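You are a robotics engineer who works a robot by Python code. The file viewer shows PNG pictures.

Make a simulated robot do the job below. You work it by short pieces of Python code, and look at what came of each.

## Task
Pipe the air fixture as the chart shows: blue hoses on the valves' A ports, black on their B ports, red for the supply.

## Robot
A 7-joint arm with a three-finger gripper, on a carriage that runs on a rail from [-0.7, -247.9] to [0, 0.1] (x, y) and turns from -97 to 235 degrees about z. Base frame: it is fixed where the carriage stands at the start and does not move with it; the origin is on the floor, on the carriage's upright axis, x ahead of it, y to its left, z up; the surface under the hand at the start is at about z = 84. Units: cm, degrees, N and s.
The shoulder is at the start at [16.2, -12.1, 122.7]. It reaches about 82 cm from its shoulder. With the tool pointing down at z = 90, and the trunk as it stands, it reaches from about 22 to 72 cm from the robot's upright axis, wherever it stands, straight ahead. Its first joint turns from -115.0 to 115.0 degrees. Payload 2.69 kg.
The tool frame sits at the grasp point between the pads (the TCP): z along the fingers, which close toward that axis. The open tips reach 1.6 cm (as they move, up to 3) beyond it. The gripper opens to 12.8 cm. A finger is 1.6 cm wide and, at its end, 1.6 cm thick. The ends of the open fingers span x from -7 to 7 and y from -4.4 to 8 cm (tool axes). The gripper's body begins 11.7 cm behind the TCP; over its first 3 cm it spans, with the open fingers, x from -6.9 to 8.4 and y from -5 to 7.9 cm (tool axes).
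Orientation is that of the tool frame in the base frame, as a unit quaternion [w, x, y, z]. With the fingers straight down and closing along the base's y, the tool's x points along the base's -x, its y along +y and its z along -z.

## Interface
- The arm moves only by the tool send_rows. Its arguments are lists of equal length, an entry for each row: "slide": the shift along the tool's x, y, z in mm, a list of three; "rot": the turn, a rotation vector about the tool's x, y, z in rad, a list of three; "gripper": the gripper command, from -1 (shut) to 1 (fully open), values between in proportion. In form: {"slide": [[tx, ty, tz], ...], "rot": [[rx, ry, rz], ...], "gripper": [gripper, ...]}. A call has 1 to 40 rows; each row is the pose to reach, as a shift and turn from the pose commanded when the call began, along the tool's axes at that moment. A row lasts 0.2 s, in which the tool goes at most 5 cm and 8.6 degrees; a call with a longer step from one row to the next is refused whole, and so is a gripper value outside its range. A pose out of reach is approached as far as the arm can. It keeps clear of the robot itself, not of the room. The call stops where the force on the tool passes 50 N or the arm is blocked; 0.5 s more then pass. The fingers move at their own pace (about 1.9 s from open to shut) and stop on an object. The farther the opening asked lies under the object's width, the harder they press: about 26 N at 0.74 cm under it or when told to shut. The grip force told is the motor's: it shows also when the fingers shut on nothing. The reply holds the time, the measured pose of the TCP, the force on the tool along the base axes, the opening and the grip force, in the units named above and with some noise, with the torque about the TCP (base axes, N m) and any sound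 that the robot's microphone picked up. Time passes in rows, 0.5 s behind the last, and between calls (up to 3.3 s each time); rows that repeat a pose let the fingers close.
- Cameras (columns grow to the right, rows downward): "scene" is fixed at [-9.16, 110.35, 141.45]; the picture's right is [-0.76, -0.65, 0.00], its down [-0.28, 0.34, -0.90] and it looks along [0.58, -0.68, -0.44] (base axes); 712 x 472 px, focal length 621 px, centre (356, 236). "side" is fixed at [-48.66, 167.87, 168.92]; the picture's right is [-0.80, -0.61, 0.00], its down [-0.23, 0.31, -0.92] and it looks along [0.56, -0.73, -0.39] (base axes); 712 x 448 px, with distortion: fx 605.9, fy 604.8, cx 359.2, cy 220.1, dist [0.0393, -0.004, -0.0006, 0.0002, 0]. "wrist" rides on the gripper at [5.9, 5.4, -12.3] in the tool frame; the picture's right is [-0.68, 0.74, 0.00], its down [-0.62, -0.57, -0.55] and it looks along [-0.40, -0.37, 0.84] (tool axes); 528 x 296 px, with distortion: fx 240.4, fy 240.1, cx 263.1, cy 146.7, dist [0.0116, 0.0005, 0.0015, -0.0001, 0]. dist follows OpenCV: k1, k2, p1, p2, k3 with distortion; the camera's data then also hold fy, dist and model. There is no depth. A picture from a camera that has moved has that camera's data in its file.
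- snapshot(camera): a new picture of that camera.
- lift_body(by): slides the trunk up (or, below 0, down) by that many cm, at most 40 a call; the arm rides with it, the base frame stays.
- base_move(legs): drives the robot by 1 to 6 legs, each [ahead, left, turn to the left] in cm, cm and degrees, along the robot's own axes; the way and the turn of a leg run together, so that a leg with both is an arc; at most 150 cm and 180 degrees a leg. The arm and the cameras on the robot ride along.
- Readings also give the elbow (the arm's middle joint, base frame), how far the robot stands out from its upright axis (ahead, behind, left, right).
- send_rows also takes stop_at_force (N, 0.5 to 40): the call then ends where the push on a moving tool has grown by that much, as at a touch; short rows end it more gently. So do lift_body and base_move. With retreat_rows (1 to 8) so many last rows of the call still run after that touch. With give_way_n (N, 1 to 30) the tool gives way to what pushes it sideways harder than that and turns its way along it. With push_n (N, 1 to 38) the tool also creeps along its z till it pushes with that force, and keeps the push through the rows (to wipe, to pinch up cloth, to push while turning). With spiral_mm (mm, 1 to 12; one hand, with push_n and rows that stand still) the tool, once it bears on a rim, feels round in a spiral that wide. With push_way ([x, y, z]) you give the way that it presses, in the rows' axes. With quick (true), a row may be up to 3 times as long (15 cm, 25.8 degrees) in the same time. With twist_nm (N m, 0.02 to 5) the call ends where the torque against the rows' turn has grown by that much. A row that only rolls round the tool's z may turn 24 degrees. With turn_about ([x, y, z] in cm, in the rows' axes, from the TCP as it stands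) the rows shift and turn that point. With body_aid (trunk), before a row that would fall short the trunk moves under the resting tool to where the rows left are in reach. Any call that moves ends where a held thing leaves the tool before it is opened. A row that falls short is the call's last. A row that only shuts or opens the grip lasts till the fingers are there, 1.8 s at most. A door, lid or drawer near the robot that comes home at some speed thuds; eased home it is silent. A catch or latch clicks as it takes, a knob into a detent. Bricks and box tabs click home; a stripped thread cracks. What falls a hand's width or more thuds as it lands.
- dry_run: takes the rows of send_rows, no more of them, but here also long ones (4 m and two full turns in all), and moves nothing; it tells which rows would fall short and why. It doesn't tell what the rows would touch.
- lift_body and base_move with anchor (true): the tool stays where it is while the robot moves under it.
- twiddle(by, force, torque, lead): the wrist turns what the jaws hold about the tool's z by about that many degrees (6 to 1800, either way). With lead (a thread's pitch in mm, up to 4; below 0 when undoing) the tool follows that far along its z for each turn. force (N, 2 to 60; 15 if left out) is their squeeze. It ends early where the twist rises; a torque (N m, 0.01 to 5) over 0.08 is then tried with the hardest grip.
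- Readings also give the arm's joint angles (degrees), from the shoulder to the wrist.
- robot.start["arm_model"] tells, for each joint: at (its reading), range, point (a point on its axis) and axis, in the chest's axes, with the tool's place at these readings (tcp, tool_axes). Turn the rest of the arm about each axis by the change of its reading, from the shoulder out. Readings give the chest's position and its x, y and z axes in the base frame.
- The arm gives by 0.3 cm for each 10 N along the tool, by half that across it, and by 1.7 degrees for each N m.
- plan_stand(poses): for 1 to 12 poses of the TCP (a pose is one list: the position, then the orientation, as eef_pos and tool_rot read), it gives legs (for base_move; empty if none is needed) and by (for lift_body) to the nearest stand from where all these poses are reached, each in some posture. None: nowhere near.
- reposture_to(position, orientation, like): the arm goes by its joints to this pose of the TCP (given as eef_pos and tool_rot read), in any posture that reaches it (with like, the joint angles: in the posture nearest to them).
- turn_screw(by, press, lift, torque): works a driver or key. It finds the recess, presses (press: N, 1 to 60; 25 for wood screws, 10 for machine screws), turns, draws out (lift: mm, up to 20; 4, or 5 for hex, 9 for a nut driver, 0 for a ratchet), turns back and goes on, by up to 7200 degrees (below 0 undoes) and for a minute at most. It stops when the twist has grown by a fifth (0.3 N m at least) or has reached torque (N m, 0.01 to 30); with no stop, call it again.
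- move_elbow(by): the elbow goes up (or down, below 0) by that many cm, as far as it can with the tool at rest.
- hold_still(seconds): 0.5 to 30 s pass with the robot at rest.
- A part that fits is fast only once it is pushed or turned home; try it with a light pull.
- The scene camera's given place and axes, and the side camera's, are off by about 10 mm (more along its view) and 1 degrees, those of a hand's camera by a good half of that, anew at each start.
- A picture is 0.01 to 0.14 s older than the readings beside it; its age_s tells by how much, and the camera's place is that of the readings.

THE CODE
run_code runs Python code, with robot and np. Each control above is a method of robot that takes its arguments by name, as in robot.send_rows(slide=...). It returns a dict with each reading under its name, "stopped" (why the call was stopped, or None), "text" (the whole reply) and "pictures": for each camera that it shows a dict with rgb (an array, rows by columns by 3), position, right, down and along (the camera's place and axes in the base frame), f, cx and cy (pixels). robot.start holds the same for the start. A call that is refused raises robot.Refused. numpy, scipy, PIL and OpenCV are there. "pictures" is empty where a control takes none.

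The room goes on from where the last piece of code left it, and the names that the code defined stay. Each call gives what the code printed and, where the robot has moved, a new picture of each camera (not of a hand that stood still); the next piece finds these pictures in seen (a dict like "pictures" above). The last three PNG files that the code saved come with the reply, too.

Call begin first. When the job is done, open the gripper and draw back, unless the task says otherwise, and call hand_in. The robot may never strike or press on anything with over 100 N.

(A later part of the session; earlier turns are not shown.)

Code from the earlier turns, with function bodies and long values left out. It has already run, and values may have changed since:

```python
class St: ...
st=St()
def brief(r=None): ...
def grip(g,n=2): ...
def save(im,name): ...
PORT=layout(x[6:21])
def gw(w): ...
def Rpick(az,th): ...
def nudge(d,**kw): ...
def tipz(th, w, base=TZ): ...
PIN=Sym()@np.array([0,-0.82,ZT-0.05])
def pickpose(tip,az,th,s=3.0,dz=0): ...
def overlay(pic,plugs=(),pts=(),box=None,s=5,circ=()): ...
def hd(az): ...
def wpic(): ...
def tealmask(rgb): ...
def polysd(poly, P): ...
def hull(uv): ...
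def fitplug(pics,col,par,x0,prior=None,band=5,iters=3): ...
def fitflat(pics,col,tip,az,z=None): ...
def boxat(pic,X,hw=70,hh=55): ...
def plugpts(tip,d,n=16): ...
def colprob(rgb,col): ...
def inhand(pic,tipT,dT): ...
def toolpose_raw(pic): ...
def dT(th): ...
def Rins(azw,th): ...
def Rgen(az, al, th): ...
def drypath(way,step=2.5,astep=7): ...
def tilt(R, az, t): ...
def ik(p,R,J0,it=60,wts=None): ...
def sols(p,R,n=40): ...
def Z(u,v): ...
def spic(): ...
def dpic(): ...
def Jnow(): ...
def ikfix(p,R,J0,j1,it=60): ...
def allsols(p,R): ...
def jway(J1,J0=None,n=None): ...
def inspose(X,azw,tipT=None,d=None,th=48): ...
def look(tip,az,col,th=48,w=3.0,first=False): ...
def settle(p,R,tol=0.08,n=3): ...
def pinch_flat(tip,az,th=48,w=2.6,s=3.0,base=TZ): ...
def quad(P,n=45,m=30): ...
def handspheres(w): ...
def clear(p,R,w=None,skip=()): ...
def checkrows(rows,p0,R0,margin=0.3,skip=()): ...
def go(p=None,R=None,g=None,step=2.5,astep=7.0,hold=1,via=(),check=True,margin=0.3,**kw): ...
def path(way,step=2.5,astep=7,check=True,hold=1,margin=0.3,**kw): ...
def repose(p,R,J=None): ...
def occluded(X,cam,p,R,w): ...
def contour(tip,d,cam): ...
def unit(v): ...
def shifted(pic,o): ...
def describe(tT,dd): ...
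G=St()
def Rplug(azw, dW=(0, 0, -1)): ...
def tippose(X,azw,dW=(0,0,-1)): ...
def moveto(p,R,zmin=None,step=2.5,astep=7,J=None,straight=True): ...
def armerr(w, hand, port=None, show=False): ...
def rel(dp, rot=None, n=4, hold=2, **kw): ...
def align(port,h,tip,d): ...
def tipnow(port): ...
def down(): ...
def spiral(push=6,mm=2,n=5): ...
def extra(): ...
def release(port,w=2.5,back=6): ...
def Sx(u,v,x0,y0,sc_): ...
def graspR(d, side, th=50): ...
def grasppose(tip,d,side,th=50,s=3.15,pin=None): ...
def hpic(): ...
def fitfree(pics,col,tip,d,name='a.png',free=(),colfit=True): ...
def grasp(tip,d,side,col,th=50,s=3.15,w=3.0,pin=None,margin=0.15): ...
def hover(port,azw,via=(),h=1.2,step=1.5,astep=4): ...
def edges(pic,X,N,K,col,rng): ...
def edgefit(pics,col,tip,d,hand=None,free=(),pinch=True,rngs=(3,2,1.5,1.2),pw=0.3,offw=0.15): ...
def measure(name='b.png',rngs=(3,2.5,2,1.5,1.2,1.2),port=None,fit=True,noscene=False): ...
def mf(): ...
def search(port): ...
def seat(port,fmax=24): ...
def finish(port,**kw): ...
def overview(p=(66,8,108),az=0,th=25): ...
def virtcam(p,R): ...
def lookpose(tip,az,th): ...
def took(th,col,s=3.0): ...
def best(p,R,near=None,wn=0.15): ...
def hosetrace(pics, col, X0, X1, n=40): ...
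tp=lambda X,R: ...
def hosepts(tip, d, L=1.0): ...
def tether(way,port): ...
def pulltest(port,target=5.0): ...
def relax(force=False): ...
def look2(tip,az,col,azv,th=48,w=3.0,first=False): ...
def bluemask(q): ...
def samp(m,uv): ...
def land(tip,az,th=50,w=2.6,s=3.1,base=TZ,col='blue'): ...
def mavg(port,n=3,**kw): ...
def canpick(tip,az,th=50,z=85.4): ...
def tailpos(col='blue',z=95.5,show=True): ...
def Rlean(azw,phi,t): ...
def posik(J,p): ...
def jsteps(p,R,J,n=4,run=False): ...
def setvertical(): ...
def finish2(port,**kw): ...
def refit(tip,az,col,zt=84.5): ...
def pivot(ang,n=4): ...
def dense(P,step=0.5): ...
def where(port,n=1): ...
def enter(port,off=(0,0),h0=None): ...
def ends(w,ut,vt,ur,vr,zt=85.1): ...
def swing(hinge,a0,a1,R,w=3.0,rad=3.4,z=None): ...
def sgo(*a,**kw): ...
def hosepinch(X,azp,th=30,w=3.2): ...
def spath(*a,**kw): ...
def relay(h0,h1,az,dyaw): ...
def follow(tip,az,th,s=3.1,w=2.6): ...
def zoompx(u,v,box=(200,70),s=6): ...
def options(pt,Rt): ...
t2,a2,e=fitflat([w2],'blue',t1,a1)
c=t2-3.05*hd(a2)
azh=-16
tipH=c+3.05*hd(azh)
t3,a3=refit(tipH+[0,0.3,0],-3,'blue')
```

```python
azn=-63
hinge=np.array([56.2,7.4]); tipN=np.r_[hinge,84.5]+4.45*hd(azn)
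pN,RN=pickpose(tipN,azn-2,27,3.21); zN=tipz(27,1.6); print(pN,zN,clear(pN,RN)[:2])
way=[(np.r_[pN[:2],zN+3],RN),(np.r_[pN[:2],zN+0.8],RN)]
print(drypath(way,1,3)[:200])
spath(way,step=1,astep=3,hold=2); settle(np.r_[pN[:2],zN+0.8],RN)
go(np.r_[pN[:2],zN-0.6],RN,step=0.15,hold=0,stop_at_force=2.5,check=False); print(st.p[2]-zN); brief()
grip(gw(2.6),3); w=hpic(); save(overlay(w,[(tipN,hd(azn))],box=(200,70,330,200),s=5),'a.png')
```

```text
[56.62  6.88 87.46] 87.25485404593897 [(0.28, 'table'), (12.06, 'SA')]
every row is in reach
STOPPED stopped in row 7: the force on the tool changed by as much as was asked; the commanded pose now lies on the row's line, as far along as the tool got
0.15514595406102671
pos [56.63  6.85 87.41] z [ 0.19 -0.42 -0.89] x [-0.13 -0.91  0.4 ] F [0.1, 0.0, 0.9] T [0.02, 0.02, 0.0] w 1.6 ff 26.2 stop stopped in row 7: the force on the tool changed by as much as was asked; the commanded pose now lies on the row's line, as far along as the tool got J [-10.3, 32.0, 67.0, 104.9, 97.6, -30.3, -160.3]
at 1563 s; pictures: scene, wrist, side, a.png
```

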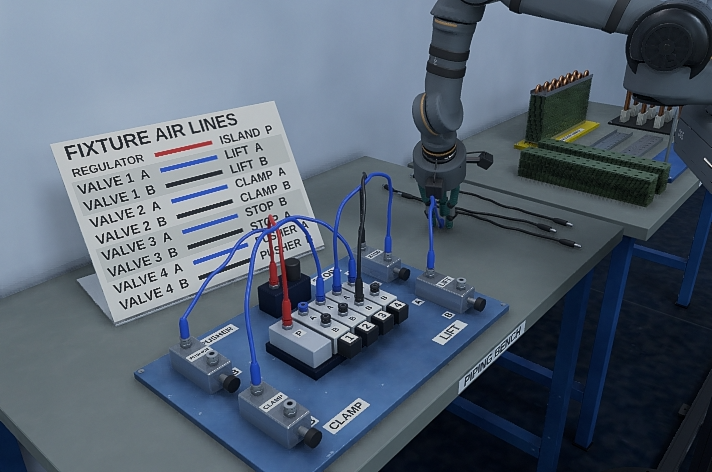

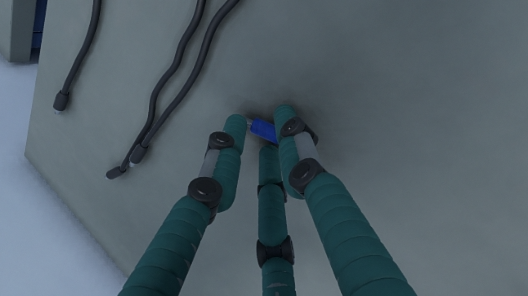

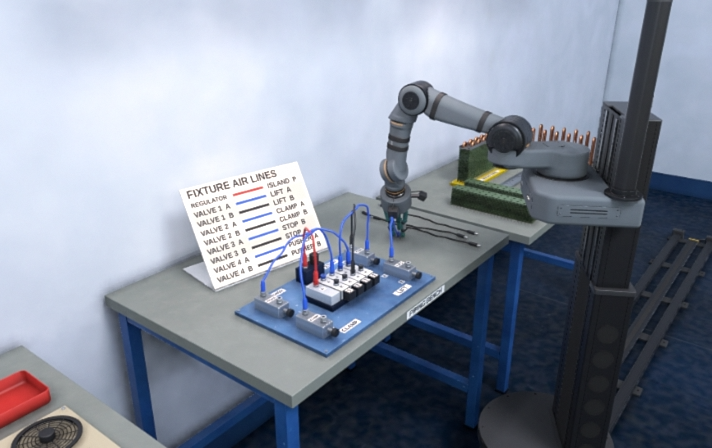

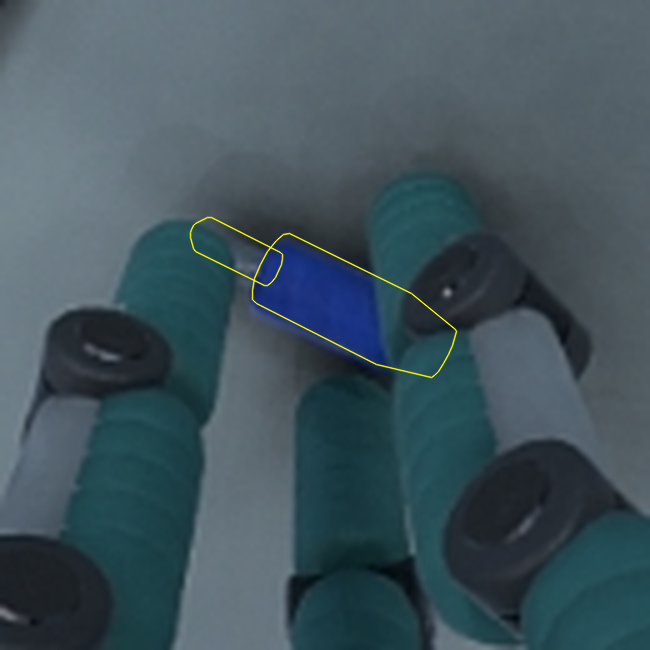

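```python
t3,a3=refit(tipN,azn,'blue')
p,R=pickpose(t3,a3,44,3.05); z=tipz(44,2.6)
print(drypath([(np.r_[st.p[:2],z+0.6],st.R),(np.r_[p[:2],z+0.55],R)],0.2,2)[:300])
print([np.round(J) for J in allsols(p,R)])
```

```text
refit [58.37  3.52 84.5 ] -60.8 len 3.06
every row is in reach
[array([-75.,  97.,  90.,  50., -82.,  52., -42.]), array([-75.,  97.,  90.,  50., 126., -52., 166.]), array([-60.,  82.,  83.,  72., -95.,  47., -20.]), array([ -45.,   66.,   79.,   87., -106.,   48.,   -4.]), array([ -45.,   66.,   79.,   87.,   99.,  -48., -159.]), array([ -30.,   47.,   76.,   97., -113.,   50.,    8.]), array([ -30.,   47.,   76.,   97.,   93.,  -50., -146.]), array([ -15.,   27.,   75.,  104., -114.,   51.,   16.]), array([ -15.,   27.,   75.,  104.,   93.,  -51., -137.]), array([   0.,    5.,   75.,  107., -109.,   51.,   20.]), array([   0.,    5.,   75.,  107.,   98.,  -51., -133.]), array([  15.,  -18.,   75.,  106., -101.,   51.,   18.]), array([  15.,  -18.,   75.,  106.,  106.,  -51., -135.]), array([ 30., -39.,  76., 101., -90.,  52.,  12.]), array([  30.,  -39.,   76.,  101.,  118.,  -52., -141.]), array([ 45., -59.,  78.,  91., -80.,  56.,   1.]), array([  45.,  -59.,   78.,   91.,  130.,  -56., -150.]), array([ 60., -76.,  81.,  78., -73.,  62., -12.]), array([  60.,  -76.,   81.,   78.,  141.,  -62., -158.]), array([ 75., -92.,  87.,  60., -69.,  72., -26.]), array([  75.,  -92.,   87.,   60.,  151.,  -72., -167.])]
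at 1563 s; pictures: scene, wrist, side, a.png
```

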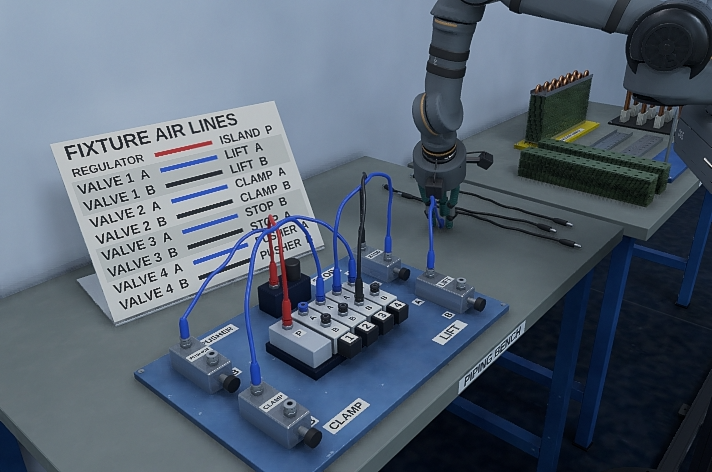

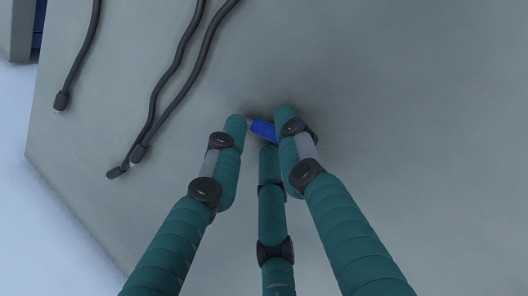

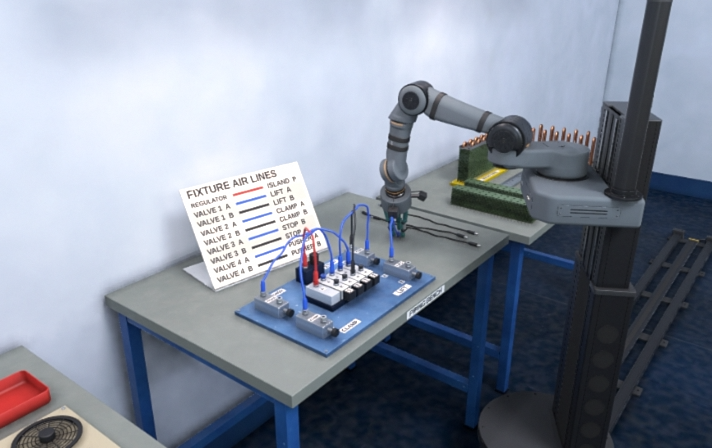

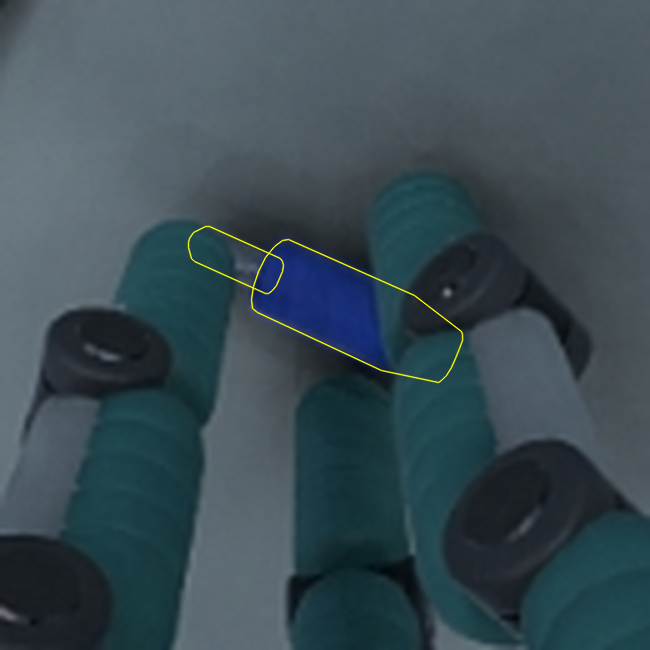

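```python
follow(t3,a3-1,44,3.05); brief()
G.d=dT(44);G.tip=PIN+3.05*G.d
w=hpic(); save(overlay(w,[inhand(w,G.tip,G.d)],box=(200,70,330,200),s=5),'a.png')
```

```text
STOPPED stopped in row 4: the force on the tool changed by as much as was asked; the commanded pose now lies on the row's line, as far along as the tool got
down at 0.10282960365182703
pos [56.17  7.61 87.4 ] z [ 0.33 -0.62 -0.72] x [-0.15 -0.78  0.61] F [-1.1, 0.0, 3.3] T [0.07, -0.02, -0.04] w 2.57 ff 0.0 stop None J [-19.9, 33.3, 75.8, 101.2, 95.5, -51.1, -140.9]
at 1569 s; pictures: scene, wrist, side, a.png
```

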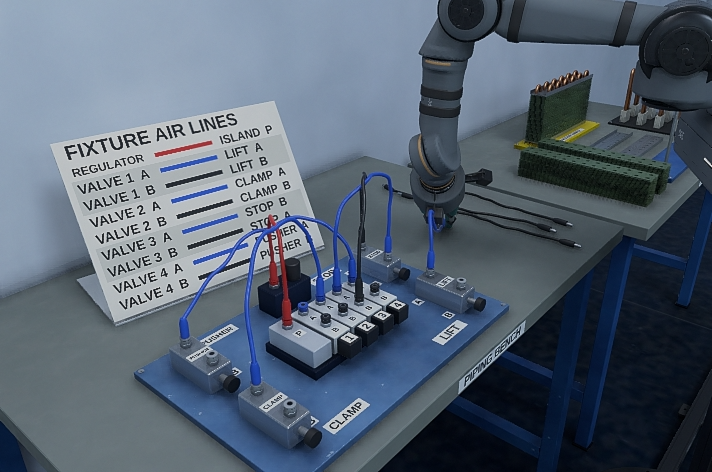

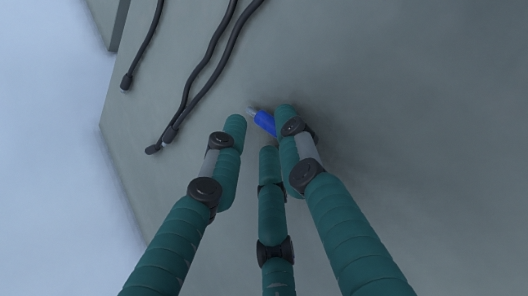

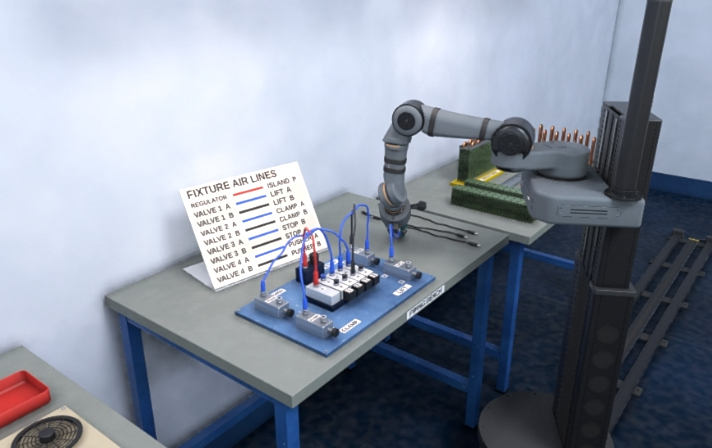

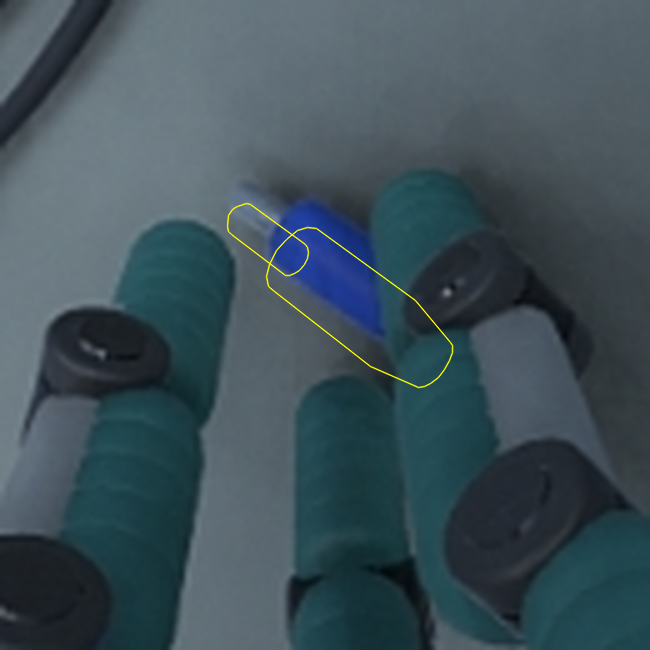

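```python
t4,a4=refit(t3-0.4*hd(a3+90),a3,'blue'); pin=st.p+st.R@PIN
print('s',(t4-pin)@hd(a4),'left',(t4-pin)@hd(a4+90))
```

```text
refit [58.45  3.18 84.5 ] -58.7 len 3.11
s 3.424210093234013 left -0.27155812621817965
at 1569 s; pictures: a.png
```

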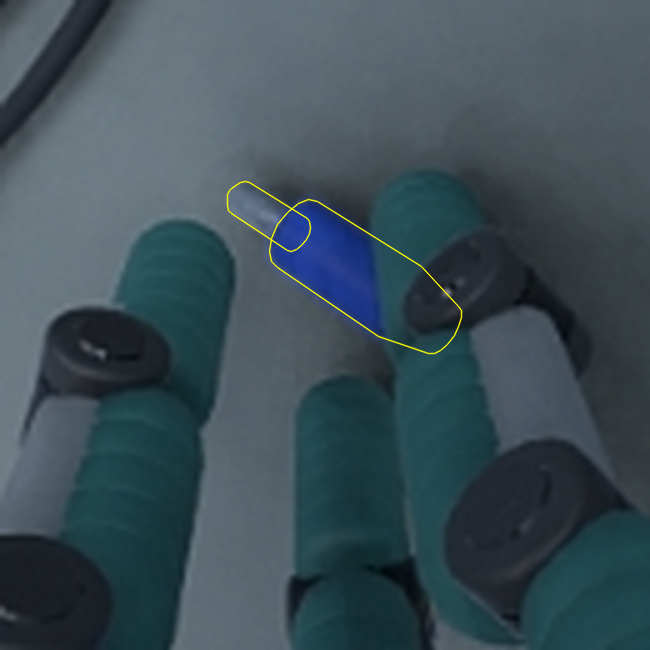

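```python
follow(t4,a4-2,44,3.1); brief()
t5,a5=refit(t4,a4,'blue'); pin=st.p+st.R@PIN
print('s',(t5-pin)@hd(a5),'left',(t5-pin)@hd(a5+90))
```

```text
STOPPED stopped in row 4: the force on the tool changed by as much as was asked; the commanded pose now lies on the row's line, as far along as the tool got
down at 0.09282960365183612
pos [56.24  7.35 87.39] z [ 0.34 -0.61 -0.72] x [-0.13 -0.79  0.6 ] F [-0.2, -0.5, 3.0] T [-0.01, 0.07, -0.01] w 2.57 ff 0.0 stop None J [-20.0, 34.0, 75.4, 103.0, 92.0, -50.8, -138.7]
refit [58.46  3.25 84.5 ] -57.8 len 2.88
s 3.3459239717698646 left -0.2454191340405809
at 1575 s; pictures: scene, wrist, side, a.png
```

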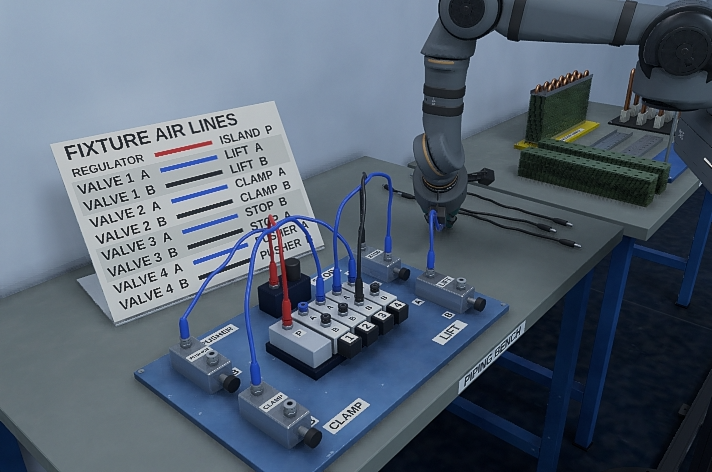

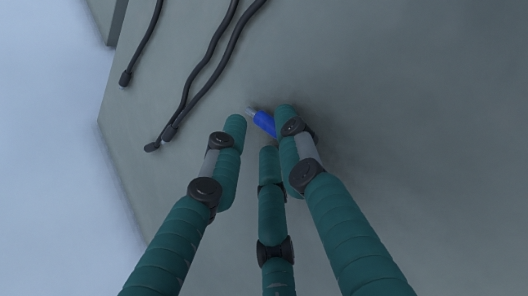

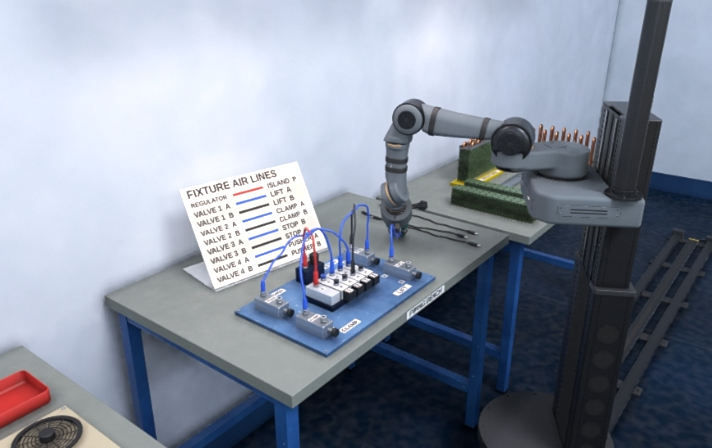

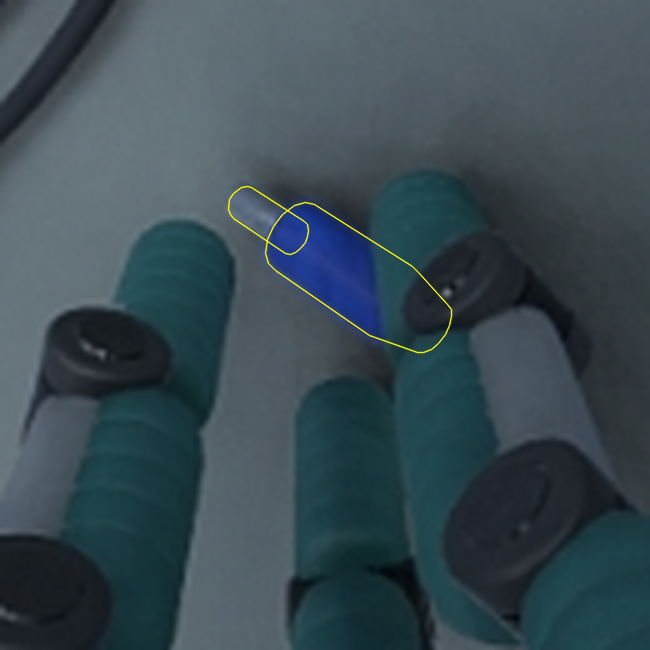

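```python
grip(-1,3); brief()
sgo(st.p+[-0.6,1.0,4],step=0.7,hold=2,check=False); brief()
G.d=dT(44);G.tip=PIN+3.2*G.d
tip,d=measure(noscene=True)
```

```text
pos [56.15  7.37 87.26] z [ 0.35 -0.61 -0.71] x [-0.14 -0.79  0.6 ] F [0.5, -0.1, 0.3] T [0.05, 0.0, 0.0] w 1.61 ff 26.1 stop None J [-20.1, 34.0, 75.8, 102.8, 92.0, -51.3, -138.3]
pos [55.59  8.44 91.15] z [ 0.34 -0.61 -0.72] x [-0.13 -0.79  0.6 ] F [1.1, -0.2, 0.4] T [0.01, 0.0, 0.0] w 1.61 ff 26.2 stop None J [-21.1, 33.5, 68.2, 108.7, 95.3, -51.0, -140.8]
th 44.6 yaw 0.1 tip(sym) [0.01 1.64 5.36]  s 3.46  cross z 2.93 x 0.00 | scene off [0. 0.] | arm err [0. 0. 0.] [] | d [ 0.49 -0.87 -0.  ] | tip [58.04  4.19 88.36]
at 1578 s; pictures: scene, wrist, side, b.png
```

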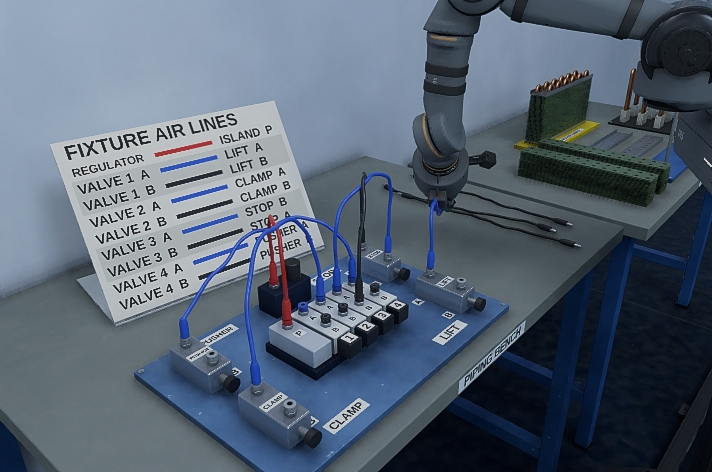

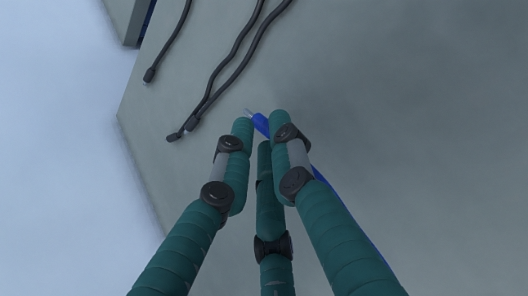

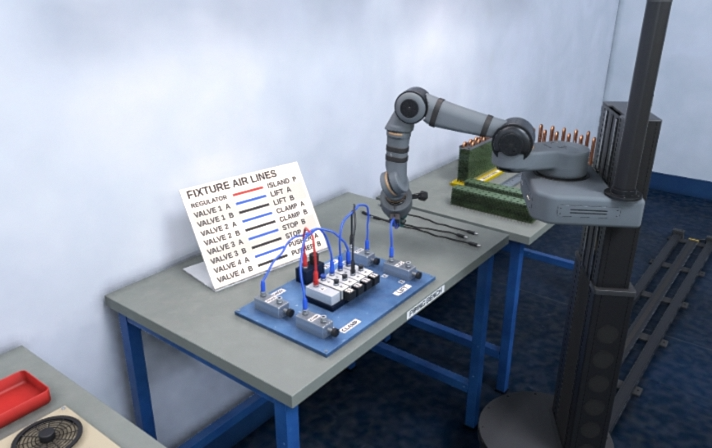

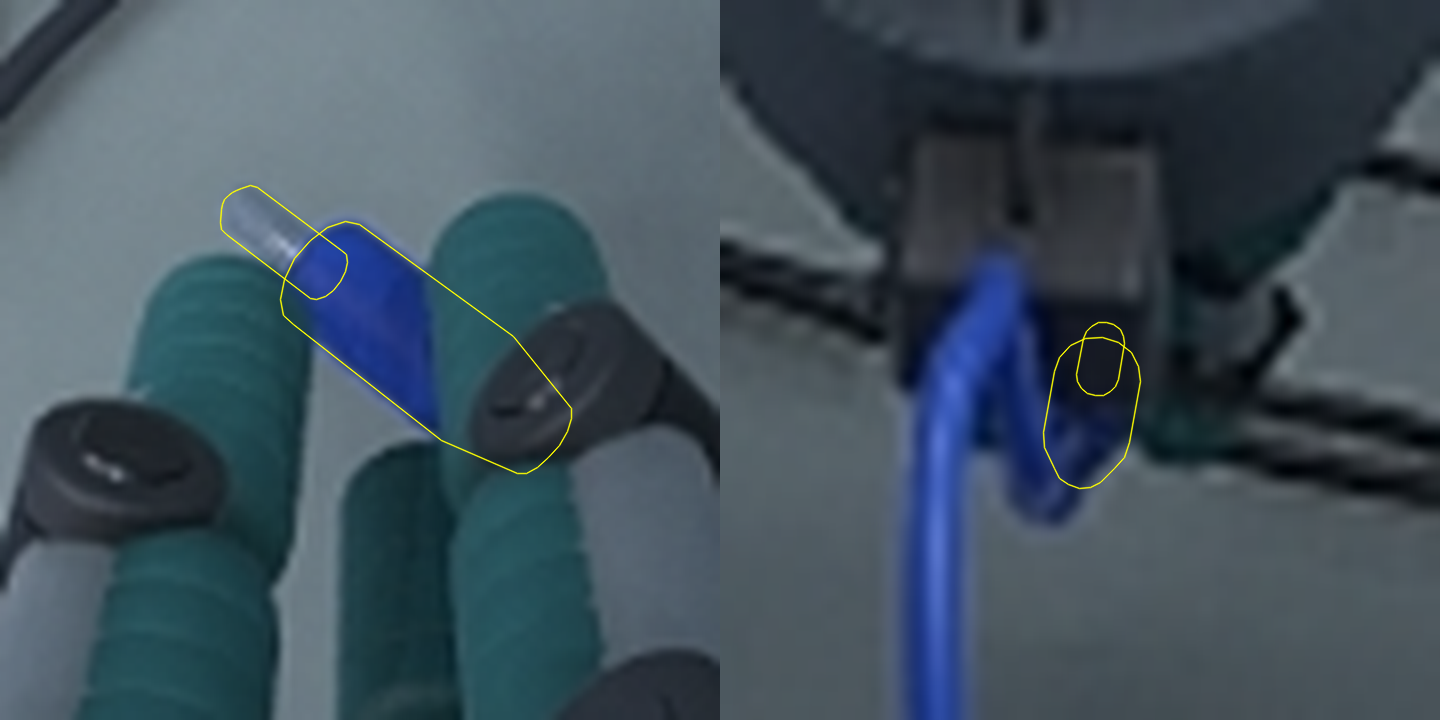

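```python
ph,Rh=tippose(PORT['A1']+[0,0,7],185)
way=[(np.array([52,11,100.]),Rpick(-70,35)),(np.array([43,14,108.]),Rpick(-110,15)),(np.array([36,24,113.]),Rpick(-150,-5)),(np.array([37,38,113.]),Rpick(-175,-25)),(np.array([42,50,109.]),Rpick(-175,-42)),(ph,Rh)]
print([round(tether([x],'LA'),1) for x in way]); print(drypath(way,2,5)[:600])
for azw in (175,185,195): print(azw,clear(*tippose(PORT['A1']-[0,0,1.6],azw))[:4])
```

```text
[np.float64(23.6), np.float64(21.1), np.float64(19.5), np.float64(19.5), np.float64(23.7), np.float64(25.5)]
would fall short: row 11, 12, 13, 14, 15, 16, 17, 18, 19, 20, 21, 22, 23, 24, 25, 26, 27, 28, 29, 30, 31, 32, 33, 34 (row 11: joint 5, 7 at its end (1 is at the shoulder); short by 0.7 cm and 3.0 degrees; another posture of the arm reaches the last pose; with body_aid the robot looks for a place from which the rows are in reach)
175 [(0.71, 'A1'), (0.74, 'B1'), (0.81, 'A2'), (0.92, 'P')]
185 [(0.69, 'A2'), (0.71, 'A1'), (0.74, 'B1'), (1.05, 'P')]
195 [(0.57, 'A2'), (0.71, 'A1'), (0.89, 'B1'), (1.16, 'P')]
at 1578 s; pictures: scene, wrist, side
```

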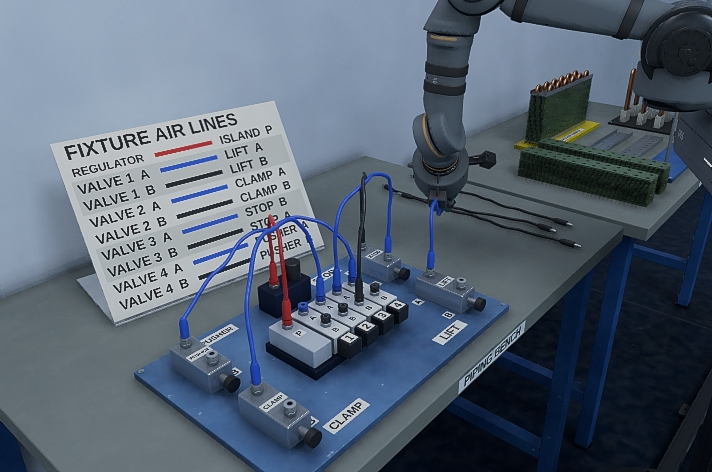

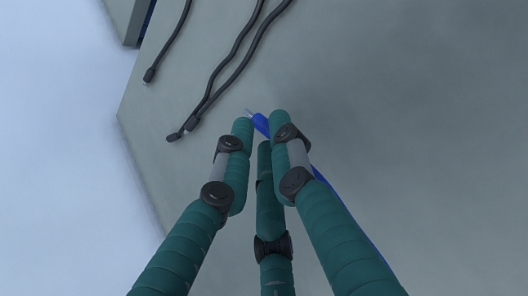

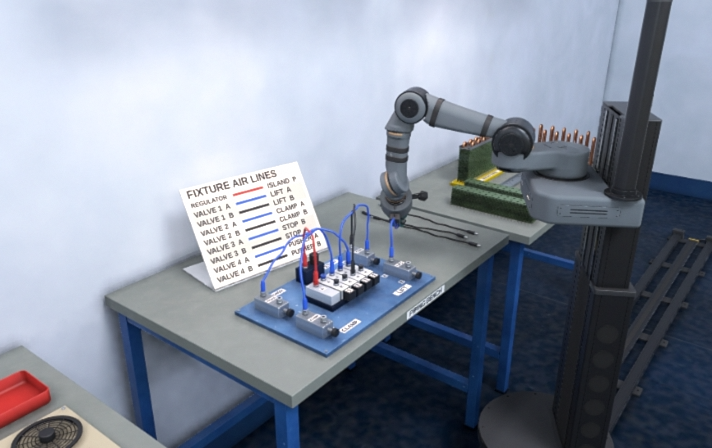

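```python
sgo([53,11,101],Rpick(-62,36),step=1.5,astep=4); brief()
print([np.round(J) for J in allsols(ph,Rh) if J[5]>0])
pt=np.array([48,13,108.]); Rt=Rpick(-90,0)
o=options(pt,Rt)
```

```text
pos [ 53.04  11.02 101.11] z [ 0.27 -0.52 -0.81] x [-0.11 -0.85  0.51] F [0.3, -0.3, 0.0] T [0.0, 0.02, 0.0] w 1.61 ff 25.6 stop None J [-18.6, 29.3, 43.4, 121.4, 114.0, -42.7, -165.1]
[array([-75.,  52.,  58.,  84., -94.,  37., 142.]), array([ -60.,   33.,   54.,   95., -101.,   40.,  153.]), array([ -45.,   13.,   52.,  100., -101.,   43.,  157.]), array([-30.,  -8.,  52., 100., -98.,  46., 157.]), array([-15., -29.,  53.,  96., -91.,  50., 153.]), array([  0., -48.,  57.,  87., -84.,  55., 145.]), array([ 15., -66.,  63.,  73., -78.,  61., 133.]), array([ 30., -83.,  72.,  50., -73.,  71., 118.])]
[-75. 112.  51.  63. -22.  78. -88.] range [ 48.  13. 101.] [ 64.  31. 108.]
[ -75.  112.   51.   63. -158.  -78.  136.] range [ 48.  11. 102.] [ 76.  45. 127.]
[-60.  98.  42.  81. -18.  67. -86.] range [ 48.  13. 101.] [ 63.  27. 108.]
[-45.  83.  35.  96. -16.  58. -83.] range [ 48.  13. 101.] [ 62.  25. 108.]
[-30.  66.  28. 108. -13.  51. -79.] range [ 48.  13. 101.] [ 61.  23. 108.]
[-15.  47.  23. 118. -12.  46. -74.] range [ 48.  13. 101.] [ 61.  22. 108.]
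[  0.  26.  19. 125. -11.  42. -67.] range [ 48.  13. 101.] [ 61.  22. 108.]
[ 15.   3.  18. 127. -11.  41. -58.] range [ 48.  13. 101.] [ 61.  23. 108.]
[ 30. -20.  19. 126. -11.  41. -51.] range [ 48.  13. 101.] [ 61.  24. 108.]
[ 45. -41.  22. 120. -12.  44. -45.] range [ 48.  13. 101.] [ 62.  26. 108.]
[ 60. -61.  26. 111. -13.  49. -41.] range [ 48.  13. 101.] [ 64.  27. 108.]
[ 75. -78.  33. 100. -15.  56. -41.] range [ 48.  13. 101.] [ 65.  28. 108.]
at 1580 s; pictures: scene, wrist, side
```

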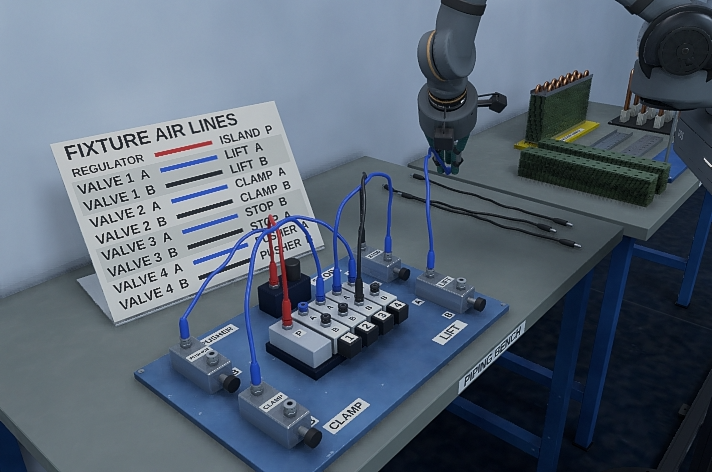

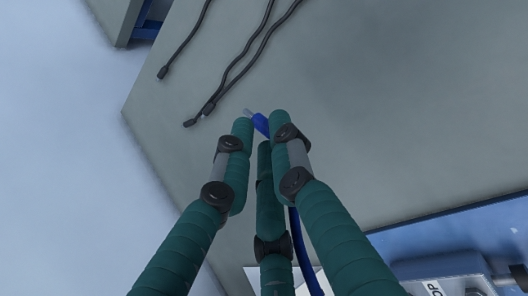

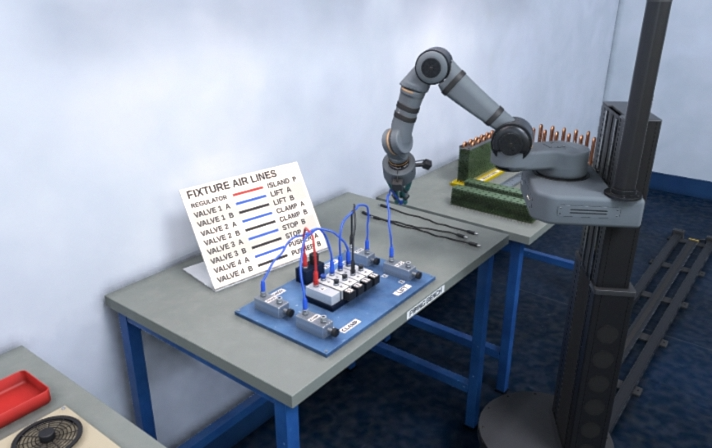

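```python
J=min(allsols(pt,Rt),key=lambda J:abs(J[0])+abs(J[4]+11))
seq=jsteps(pt,Rt,J,n=6,run=False)
for pk,Rk,Jk in seq: print((Rk@G.d).round(2),round(tether([(pk,Rk)],'LA'),1))
```

```text
[ -16.   32.   34.  133.   93.  -29. -149.] [ 52.19  11.36 102.26] z [ 0.33 -0.35 -0.88] (14.86, 'table')
[ -12.   36.   26.  139.   72.  -14. -132.] [ 51.36  11.68 103.41] z [ 0.34 -0.16 -0.93] (15.91, 'table')
[  -7.   38.   21.  141.   52.   -0. -116.] [ 50.52  12.   104.56] z [ 0.31 -0.01 -0.95] (17.15, 'table')
[  -3.   39.   19.  138.   31.   14. -100.] [ 49.68  12.34 105.7 ] z [ 0.24  0.1  -0.97] (18.48, 'table')
[ -1.  35.  18. 132.  10.  28. -83.] [ 48.83  12.66 106.85] z [ 0.12  0.11 -0.99] (19.64, 'table')
[  0.  26.  19. 125. -11.  42. -67.] [ 48.  13. 108.] z [ 0.  0. -1.] (20.63, 'SB')
[ 0.44 -0.85 -0.3 ] 23.6
[ 0.36 -0.8  -0.48] 22.9
[ 0.26 -0.72 -0.65] 22.5
[ 0.16 -0.64 -0.75] 22.3
[ 0.06 -0.63 -0.78] 22.2
[ 0.   -0.71 -0.7 ] 22.3
at 1580 s; pictures: none, as the robot has not moved
```

```python
seq=jsteps(pt,Rt,J,n=6,run=True); brief()
way=[(np.array([42,16,111.]),Rpick(-120,0)),(np.array([36,25,114.]),Rpick(-150,-10)),(np.array([37,38,114.]),Rpick(-175,-25)),(np.array([42,50,109.]),Rpick(-175,-42)),(ph,Rh)]
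print([round(tether([x],'LA'),1) for x in way]); print(drypath(way,2,5)[:600])
```

```text
[ -16.   32.   34.  133.   93.  -29. -149.] [ 52.19  11.36 102.26] z [ 0.33 -0.35 -0.88] (14.86, 'table')
[ -12.   36.   26.  139.   72.  -14. -132.] [ 51.36  11.68 103.41] z [ 0.34 -0.16 -0.93] (15.91, 'table')
[  -7.   38.   21.  141.   52.   -0. -116.] [ 50.52  12.   104.56] z [ 0.31 -0.01 -0.95] (17.15, 'table')
[  -3.   39.   19.  138.   31.   14. -100.] [ 49.68  12.34 105.7 ] z [ 0.24  0.1  -0.97] (18.48, 'table')
[ -1.  35.  18. 132.  10.  28. -83.] [ 48.83  12.66 106.85] z [ 0.12  0.11 -0.99] (19.64, 'table')
[  0.  26.  19. 125. -11.  42. -67.] [ 48.  13. 108.] z [ 0.  0. -1.] (20.63, 'SB')
pos [ 48.05  12.96 108.05] z [ 0. -0. -1.] x [-0.5  -0.87  0.  ] F [1.1, -0.3, 0.0] T [-0.01, -0.01, -0.02] w 1.61 ff 25.5 stop None J [0.8, 25.0, 19.1, 124.5, -11.3, 42.3, -66.2]
[np.float64(21.3), np.float64(20.2), np.float64(20.4), np.float64(23.7), np.float64(25.5)]
every row is in reach
at 1587 s; pictures: scene, wrist, side
```

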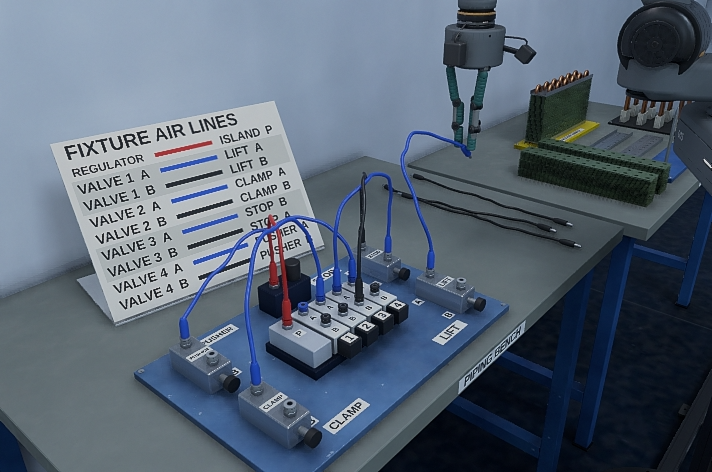

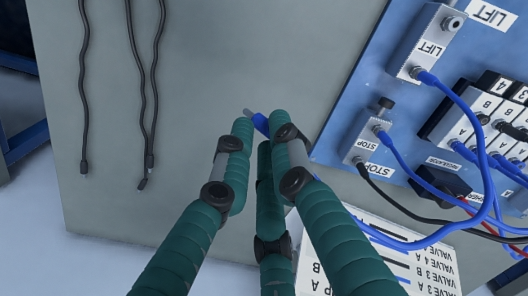

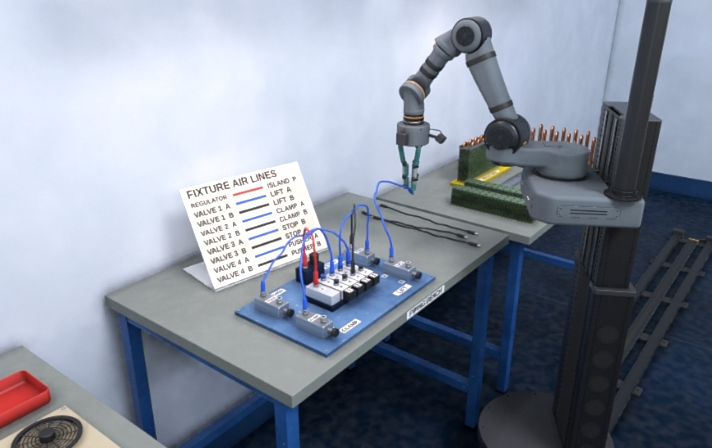

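```python
spath(way[:3],step=1.5,astep=4,hold=2); brief()
```

```text
pos [ 37.03  38.07 114.05] z [ 0.42  0.04 -0.91] x [-0.82  0.44 -0.37] F [-0.1, 0.1, 0.2] T [0.02, 0.01, -0.01] w 1.61 ff 25.5 stop None J [-68.7, 59.4, 14.4, 121.7, -40.7, 30.8, 84.6]
at 1593 s; pictures: scene, wrist, side
```

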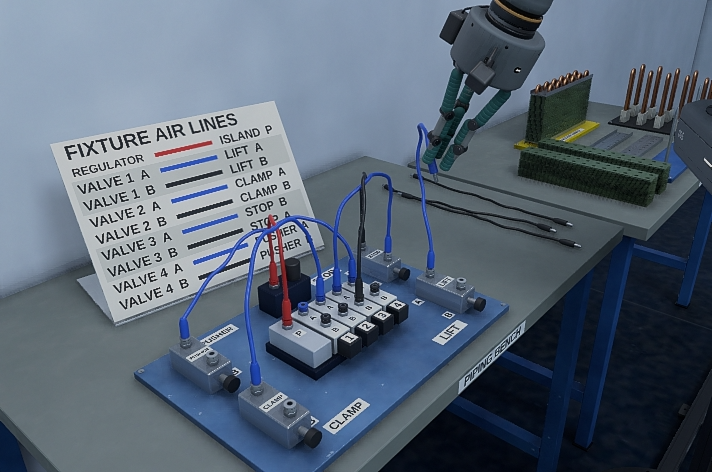

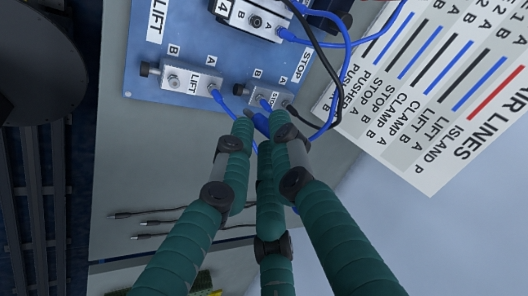

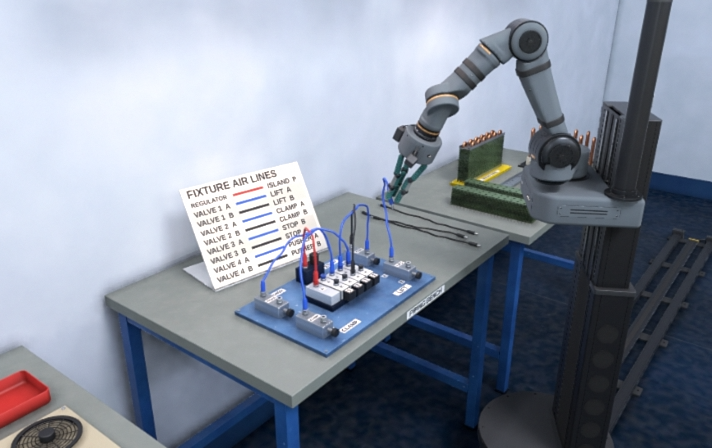

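```python
way=[(np.array([39,49,110.]),Rpick(-175,-40)),tippose(PORT['A1']+[-6,0,6],185),tippose(PORT['A1']+[-2.5,0,3.5],185)]
print(drypath(way,2,5)[:300])
spath(way,step=1.2,astep=4,hold=3); brief(); tip,d=measure(port='A1')
```

```text
every row is in reach
pos [44.03 54.53 99.68] z [ 0.71  0.07 -0.7 ] x [-0.65  0.45 -0.61] F [0.3, 0.3, -0.1] T [-0.03, 0.02, 0.02] w 1.61 ff 25.9 stop None J [-87.2, 64.1, 64.9, 77.5, -93.7, 37.3, 142.3]
th 44.3 yaw -2.0 tip(sym) [-0.11  1.65  5.25]  s 3.45  cross z 2.84 x 0.01 | scene off [-0.11 -0.  ] | arm err [-0.04  0.01  0.03] ['A1', 'B1', 'B2'] | d [-0.01  0.04 -1.  ] | tip [-2.69  0.24  3.59]
at 1598 s; pictures: scene, wrist, side, b.png
```

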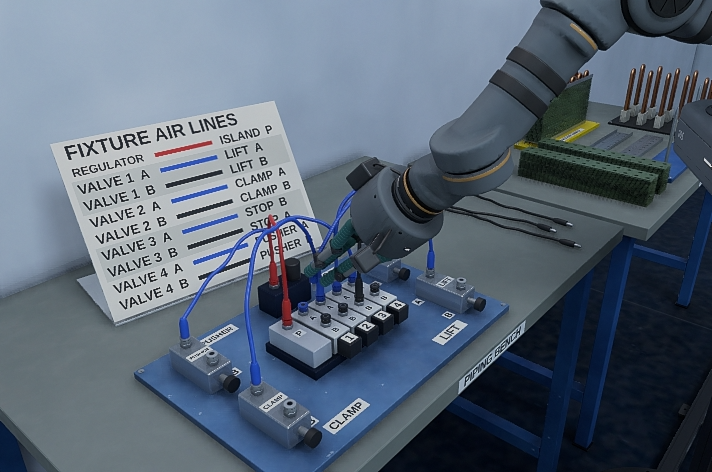

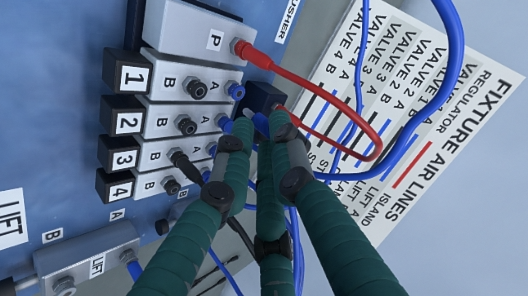

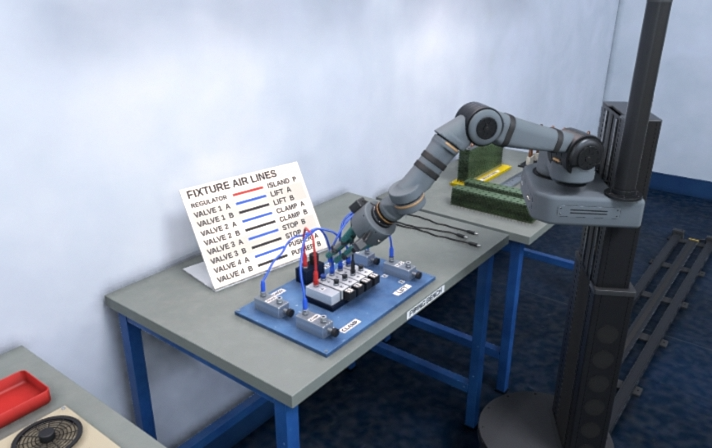

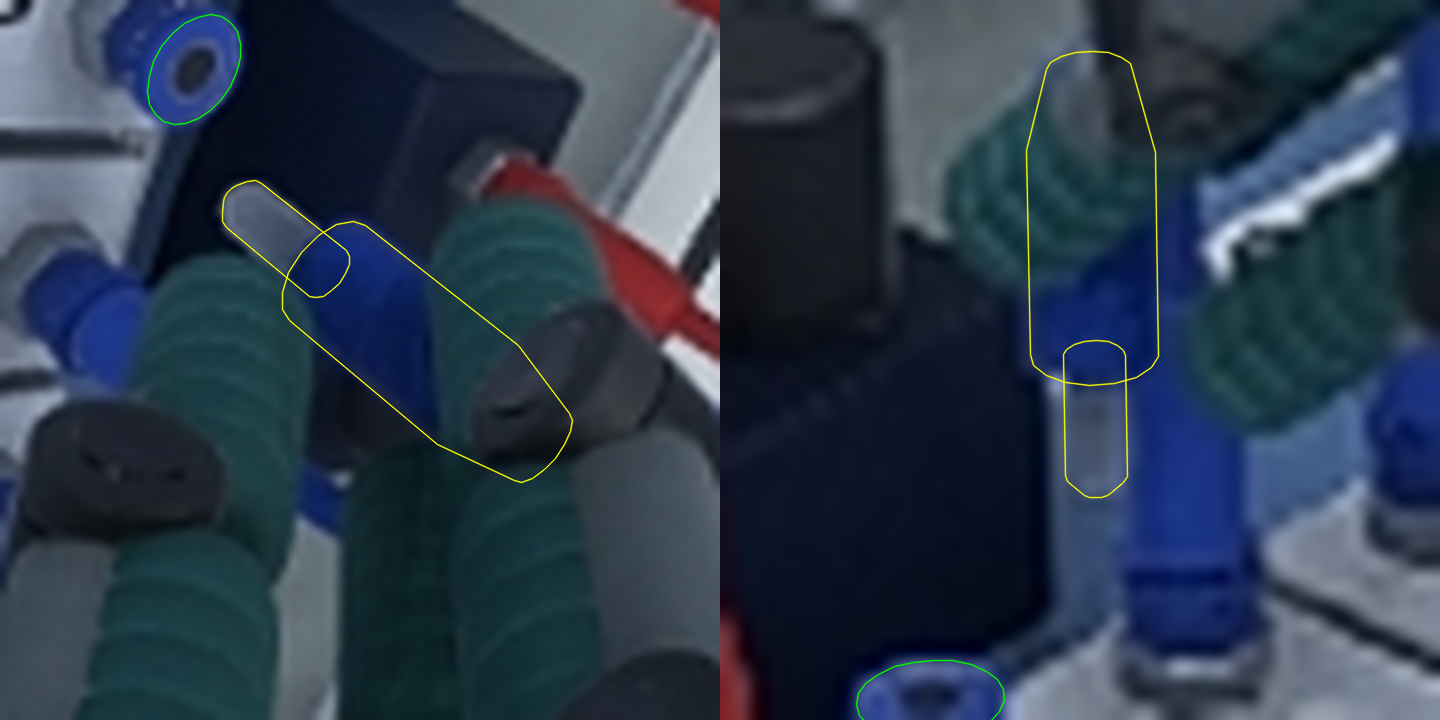

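```python
align('A1',1.0,tip,d); tip,d=measure(port='A1'); print(G.h0)
print(search('A1')); brief(); tip,d=measure(port='A1',fit=False)
```

```text
th 44.2 yaw -2.2 tip(sym) [-0.15  1.66  5.16]  s 3.47  cross z 2.75 x -0.02 | scene off [ 0.07 -0.01] | arm err [-0.05  0.    0.02] ['A1', 'B1', 'B2', 'B4'] | d [ 0. -0. -1.] | tip [-0.03 -0.04  1.06]
0.45
aligned [-0.    0.03  0.48] ['A1', 'B1', 'B2']
  [-0.01  0.03  0.3 ] [-0.21  0.03  0.05] ['A1', 'B1', 'B2', 'B4']
  [-0.09 -0.03  0.08] [-0.27  0.11 -0.05] ['B1', 'B2', 'B4']
  [ 0.02  0.05 -0.02] [-0.75  0.8   0.71] ['B1', 'B2']
  [ 0.01  0.03 -0.3 ] [-0.71  1.51  1.54] ['B1', 'B2']
  [-0.02  0.06 -0.31] [-1.16  2.13  3.13] ['B1', 'B2', 'B4']
  [ 0.05  0.01 -0.47] [-0.79  1.88  4.79] ['B1', 'B2']
in at (0, 0)
True
pos [46.68 54.48 95.54] z [ 0.72  0.04 -0.69] x [-0.64  0.42 -0.64] F [-1.2, 2.0, 4.3] T [0.08, -0.05, 0.0] w 1.61 ff 25.6 stop None J [-81.9, 59.8, 73.6, 69.6, -95.7, 38.9, 141.0]
th 44.2 yaw -2.2 tip(sym) [-0.15  1.66  5.16]  s 3.47  cross z 2.75 x -0.02 | scene off [0. 0.] | arm err [-0.06 -0.06  0.08] ['B1', 'B2'] | d [ 0.  0. -1.] | tip [ 0.05  0.01 -0.47]
at 1608 s; pictures: scene, wrist, side, b.png
```

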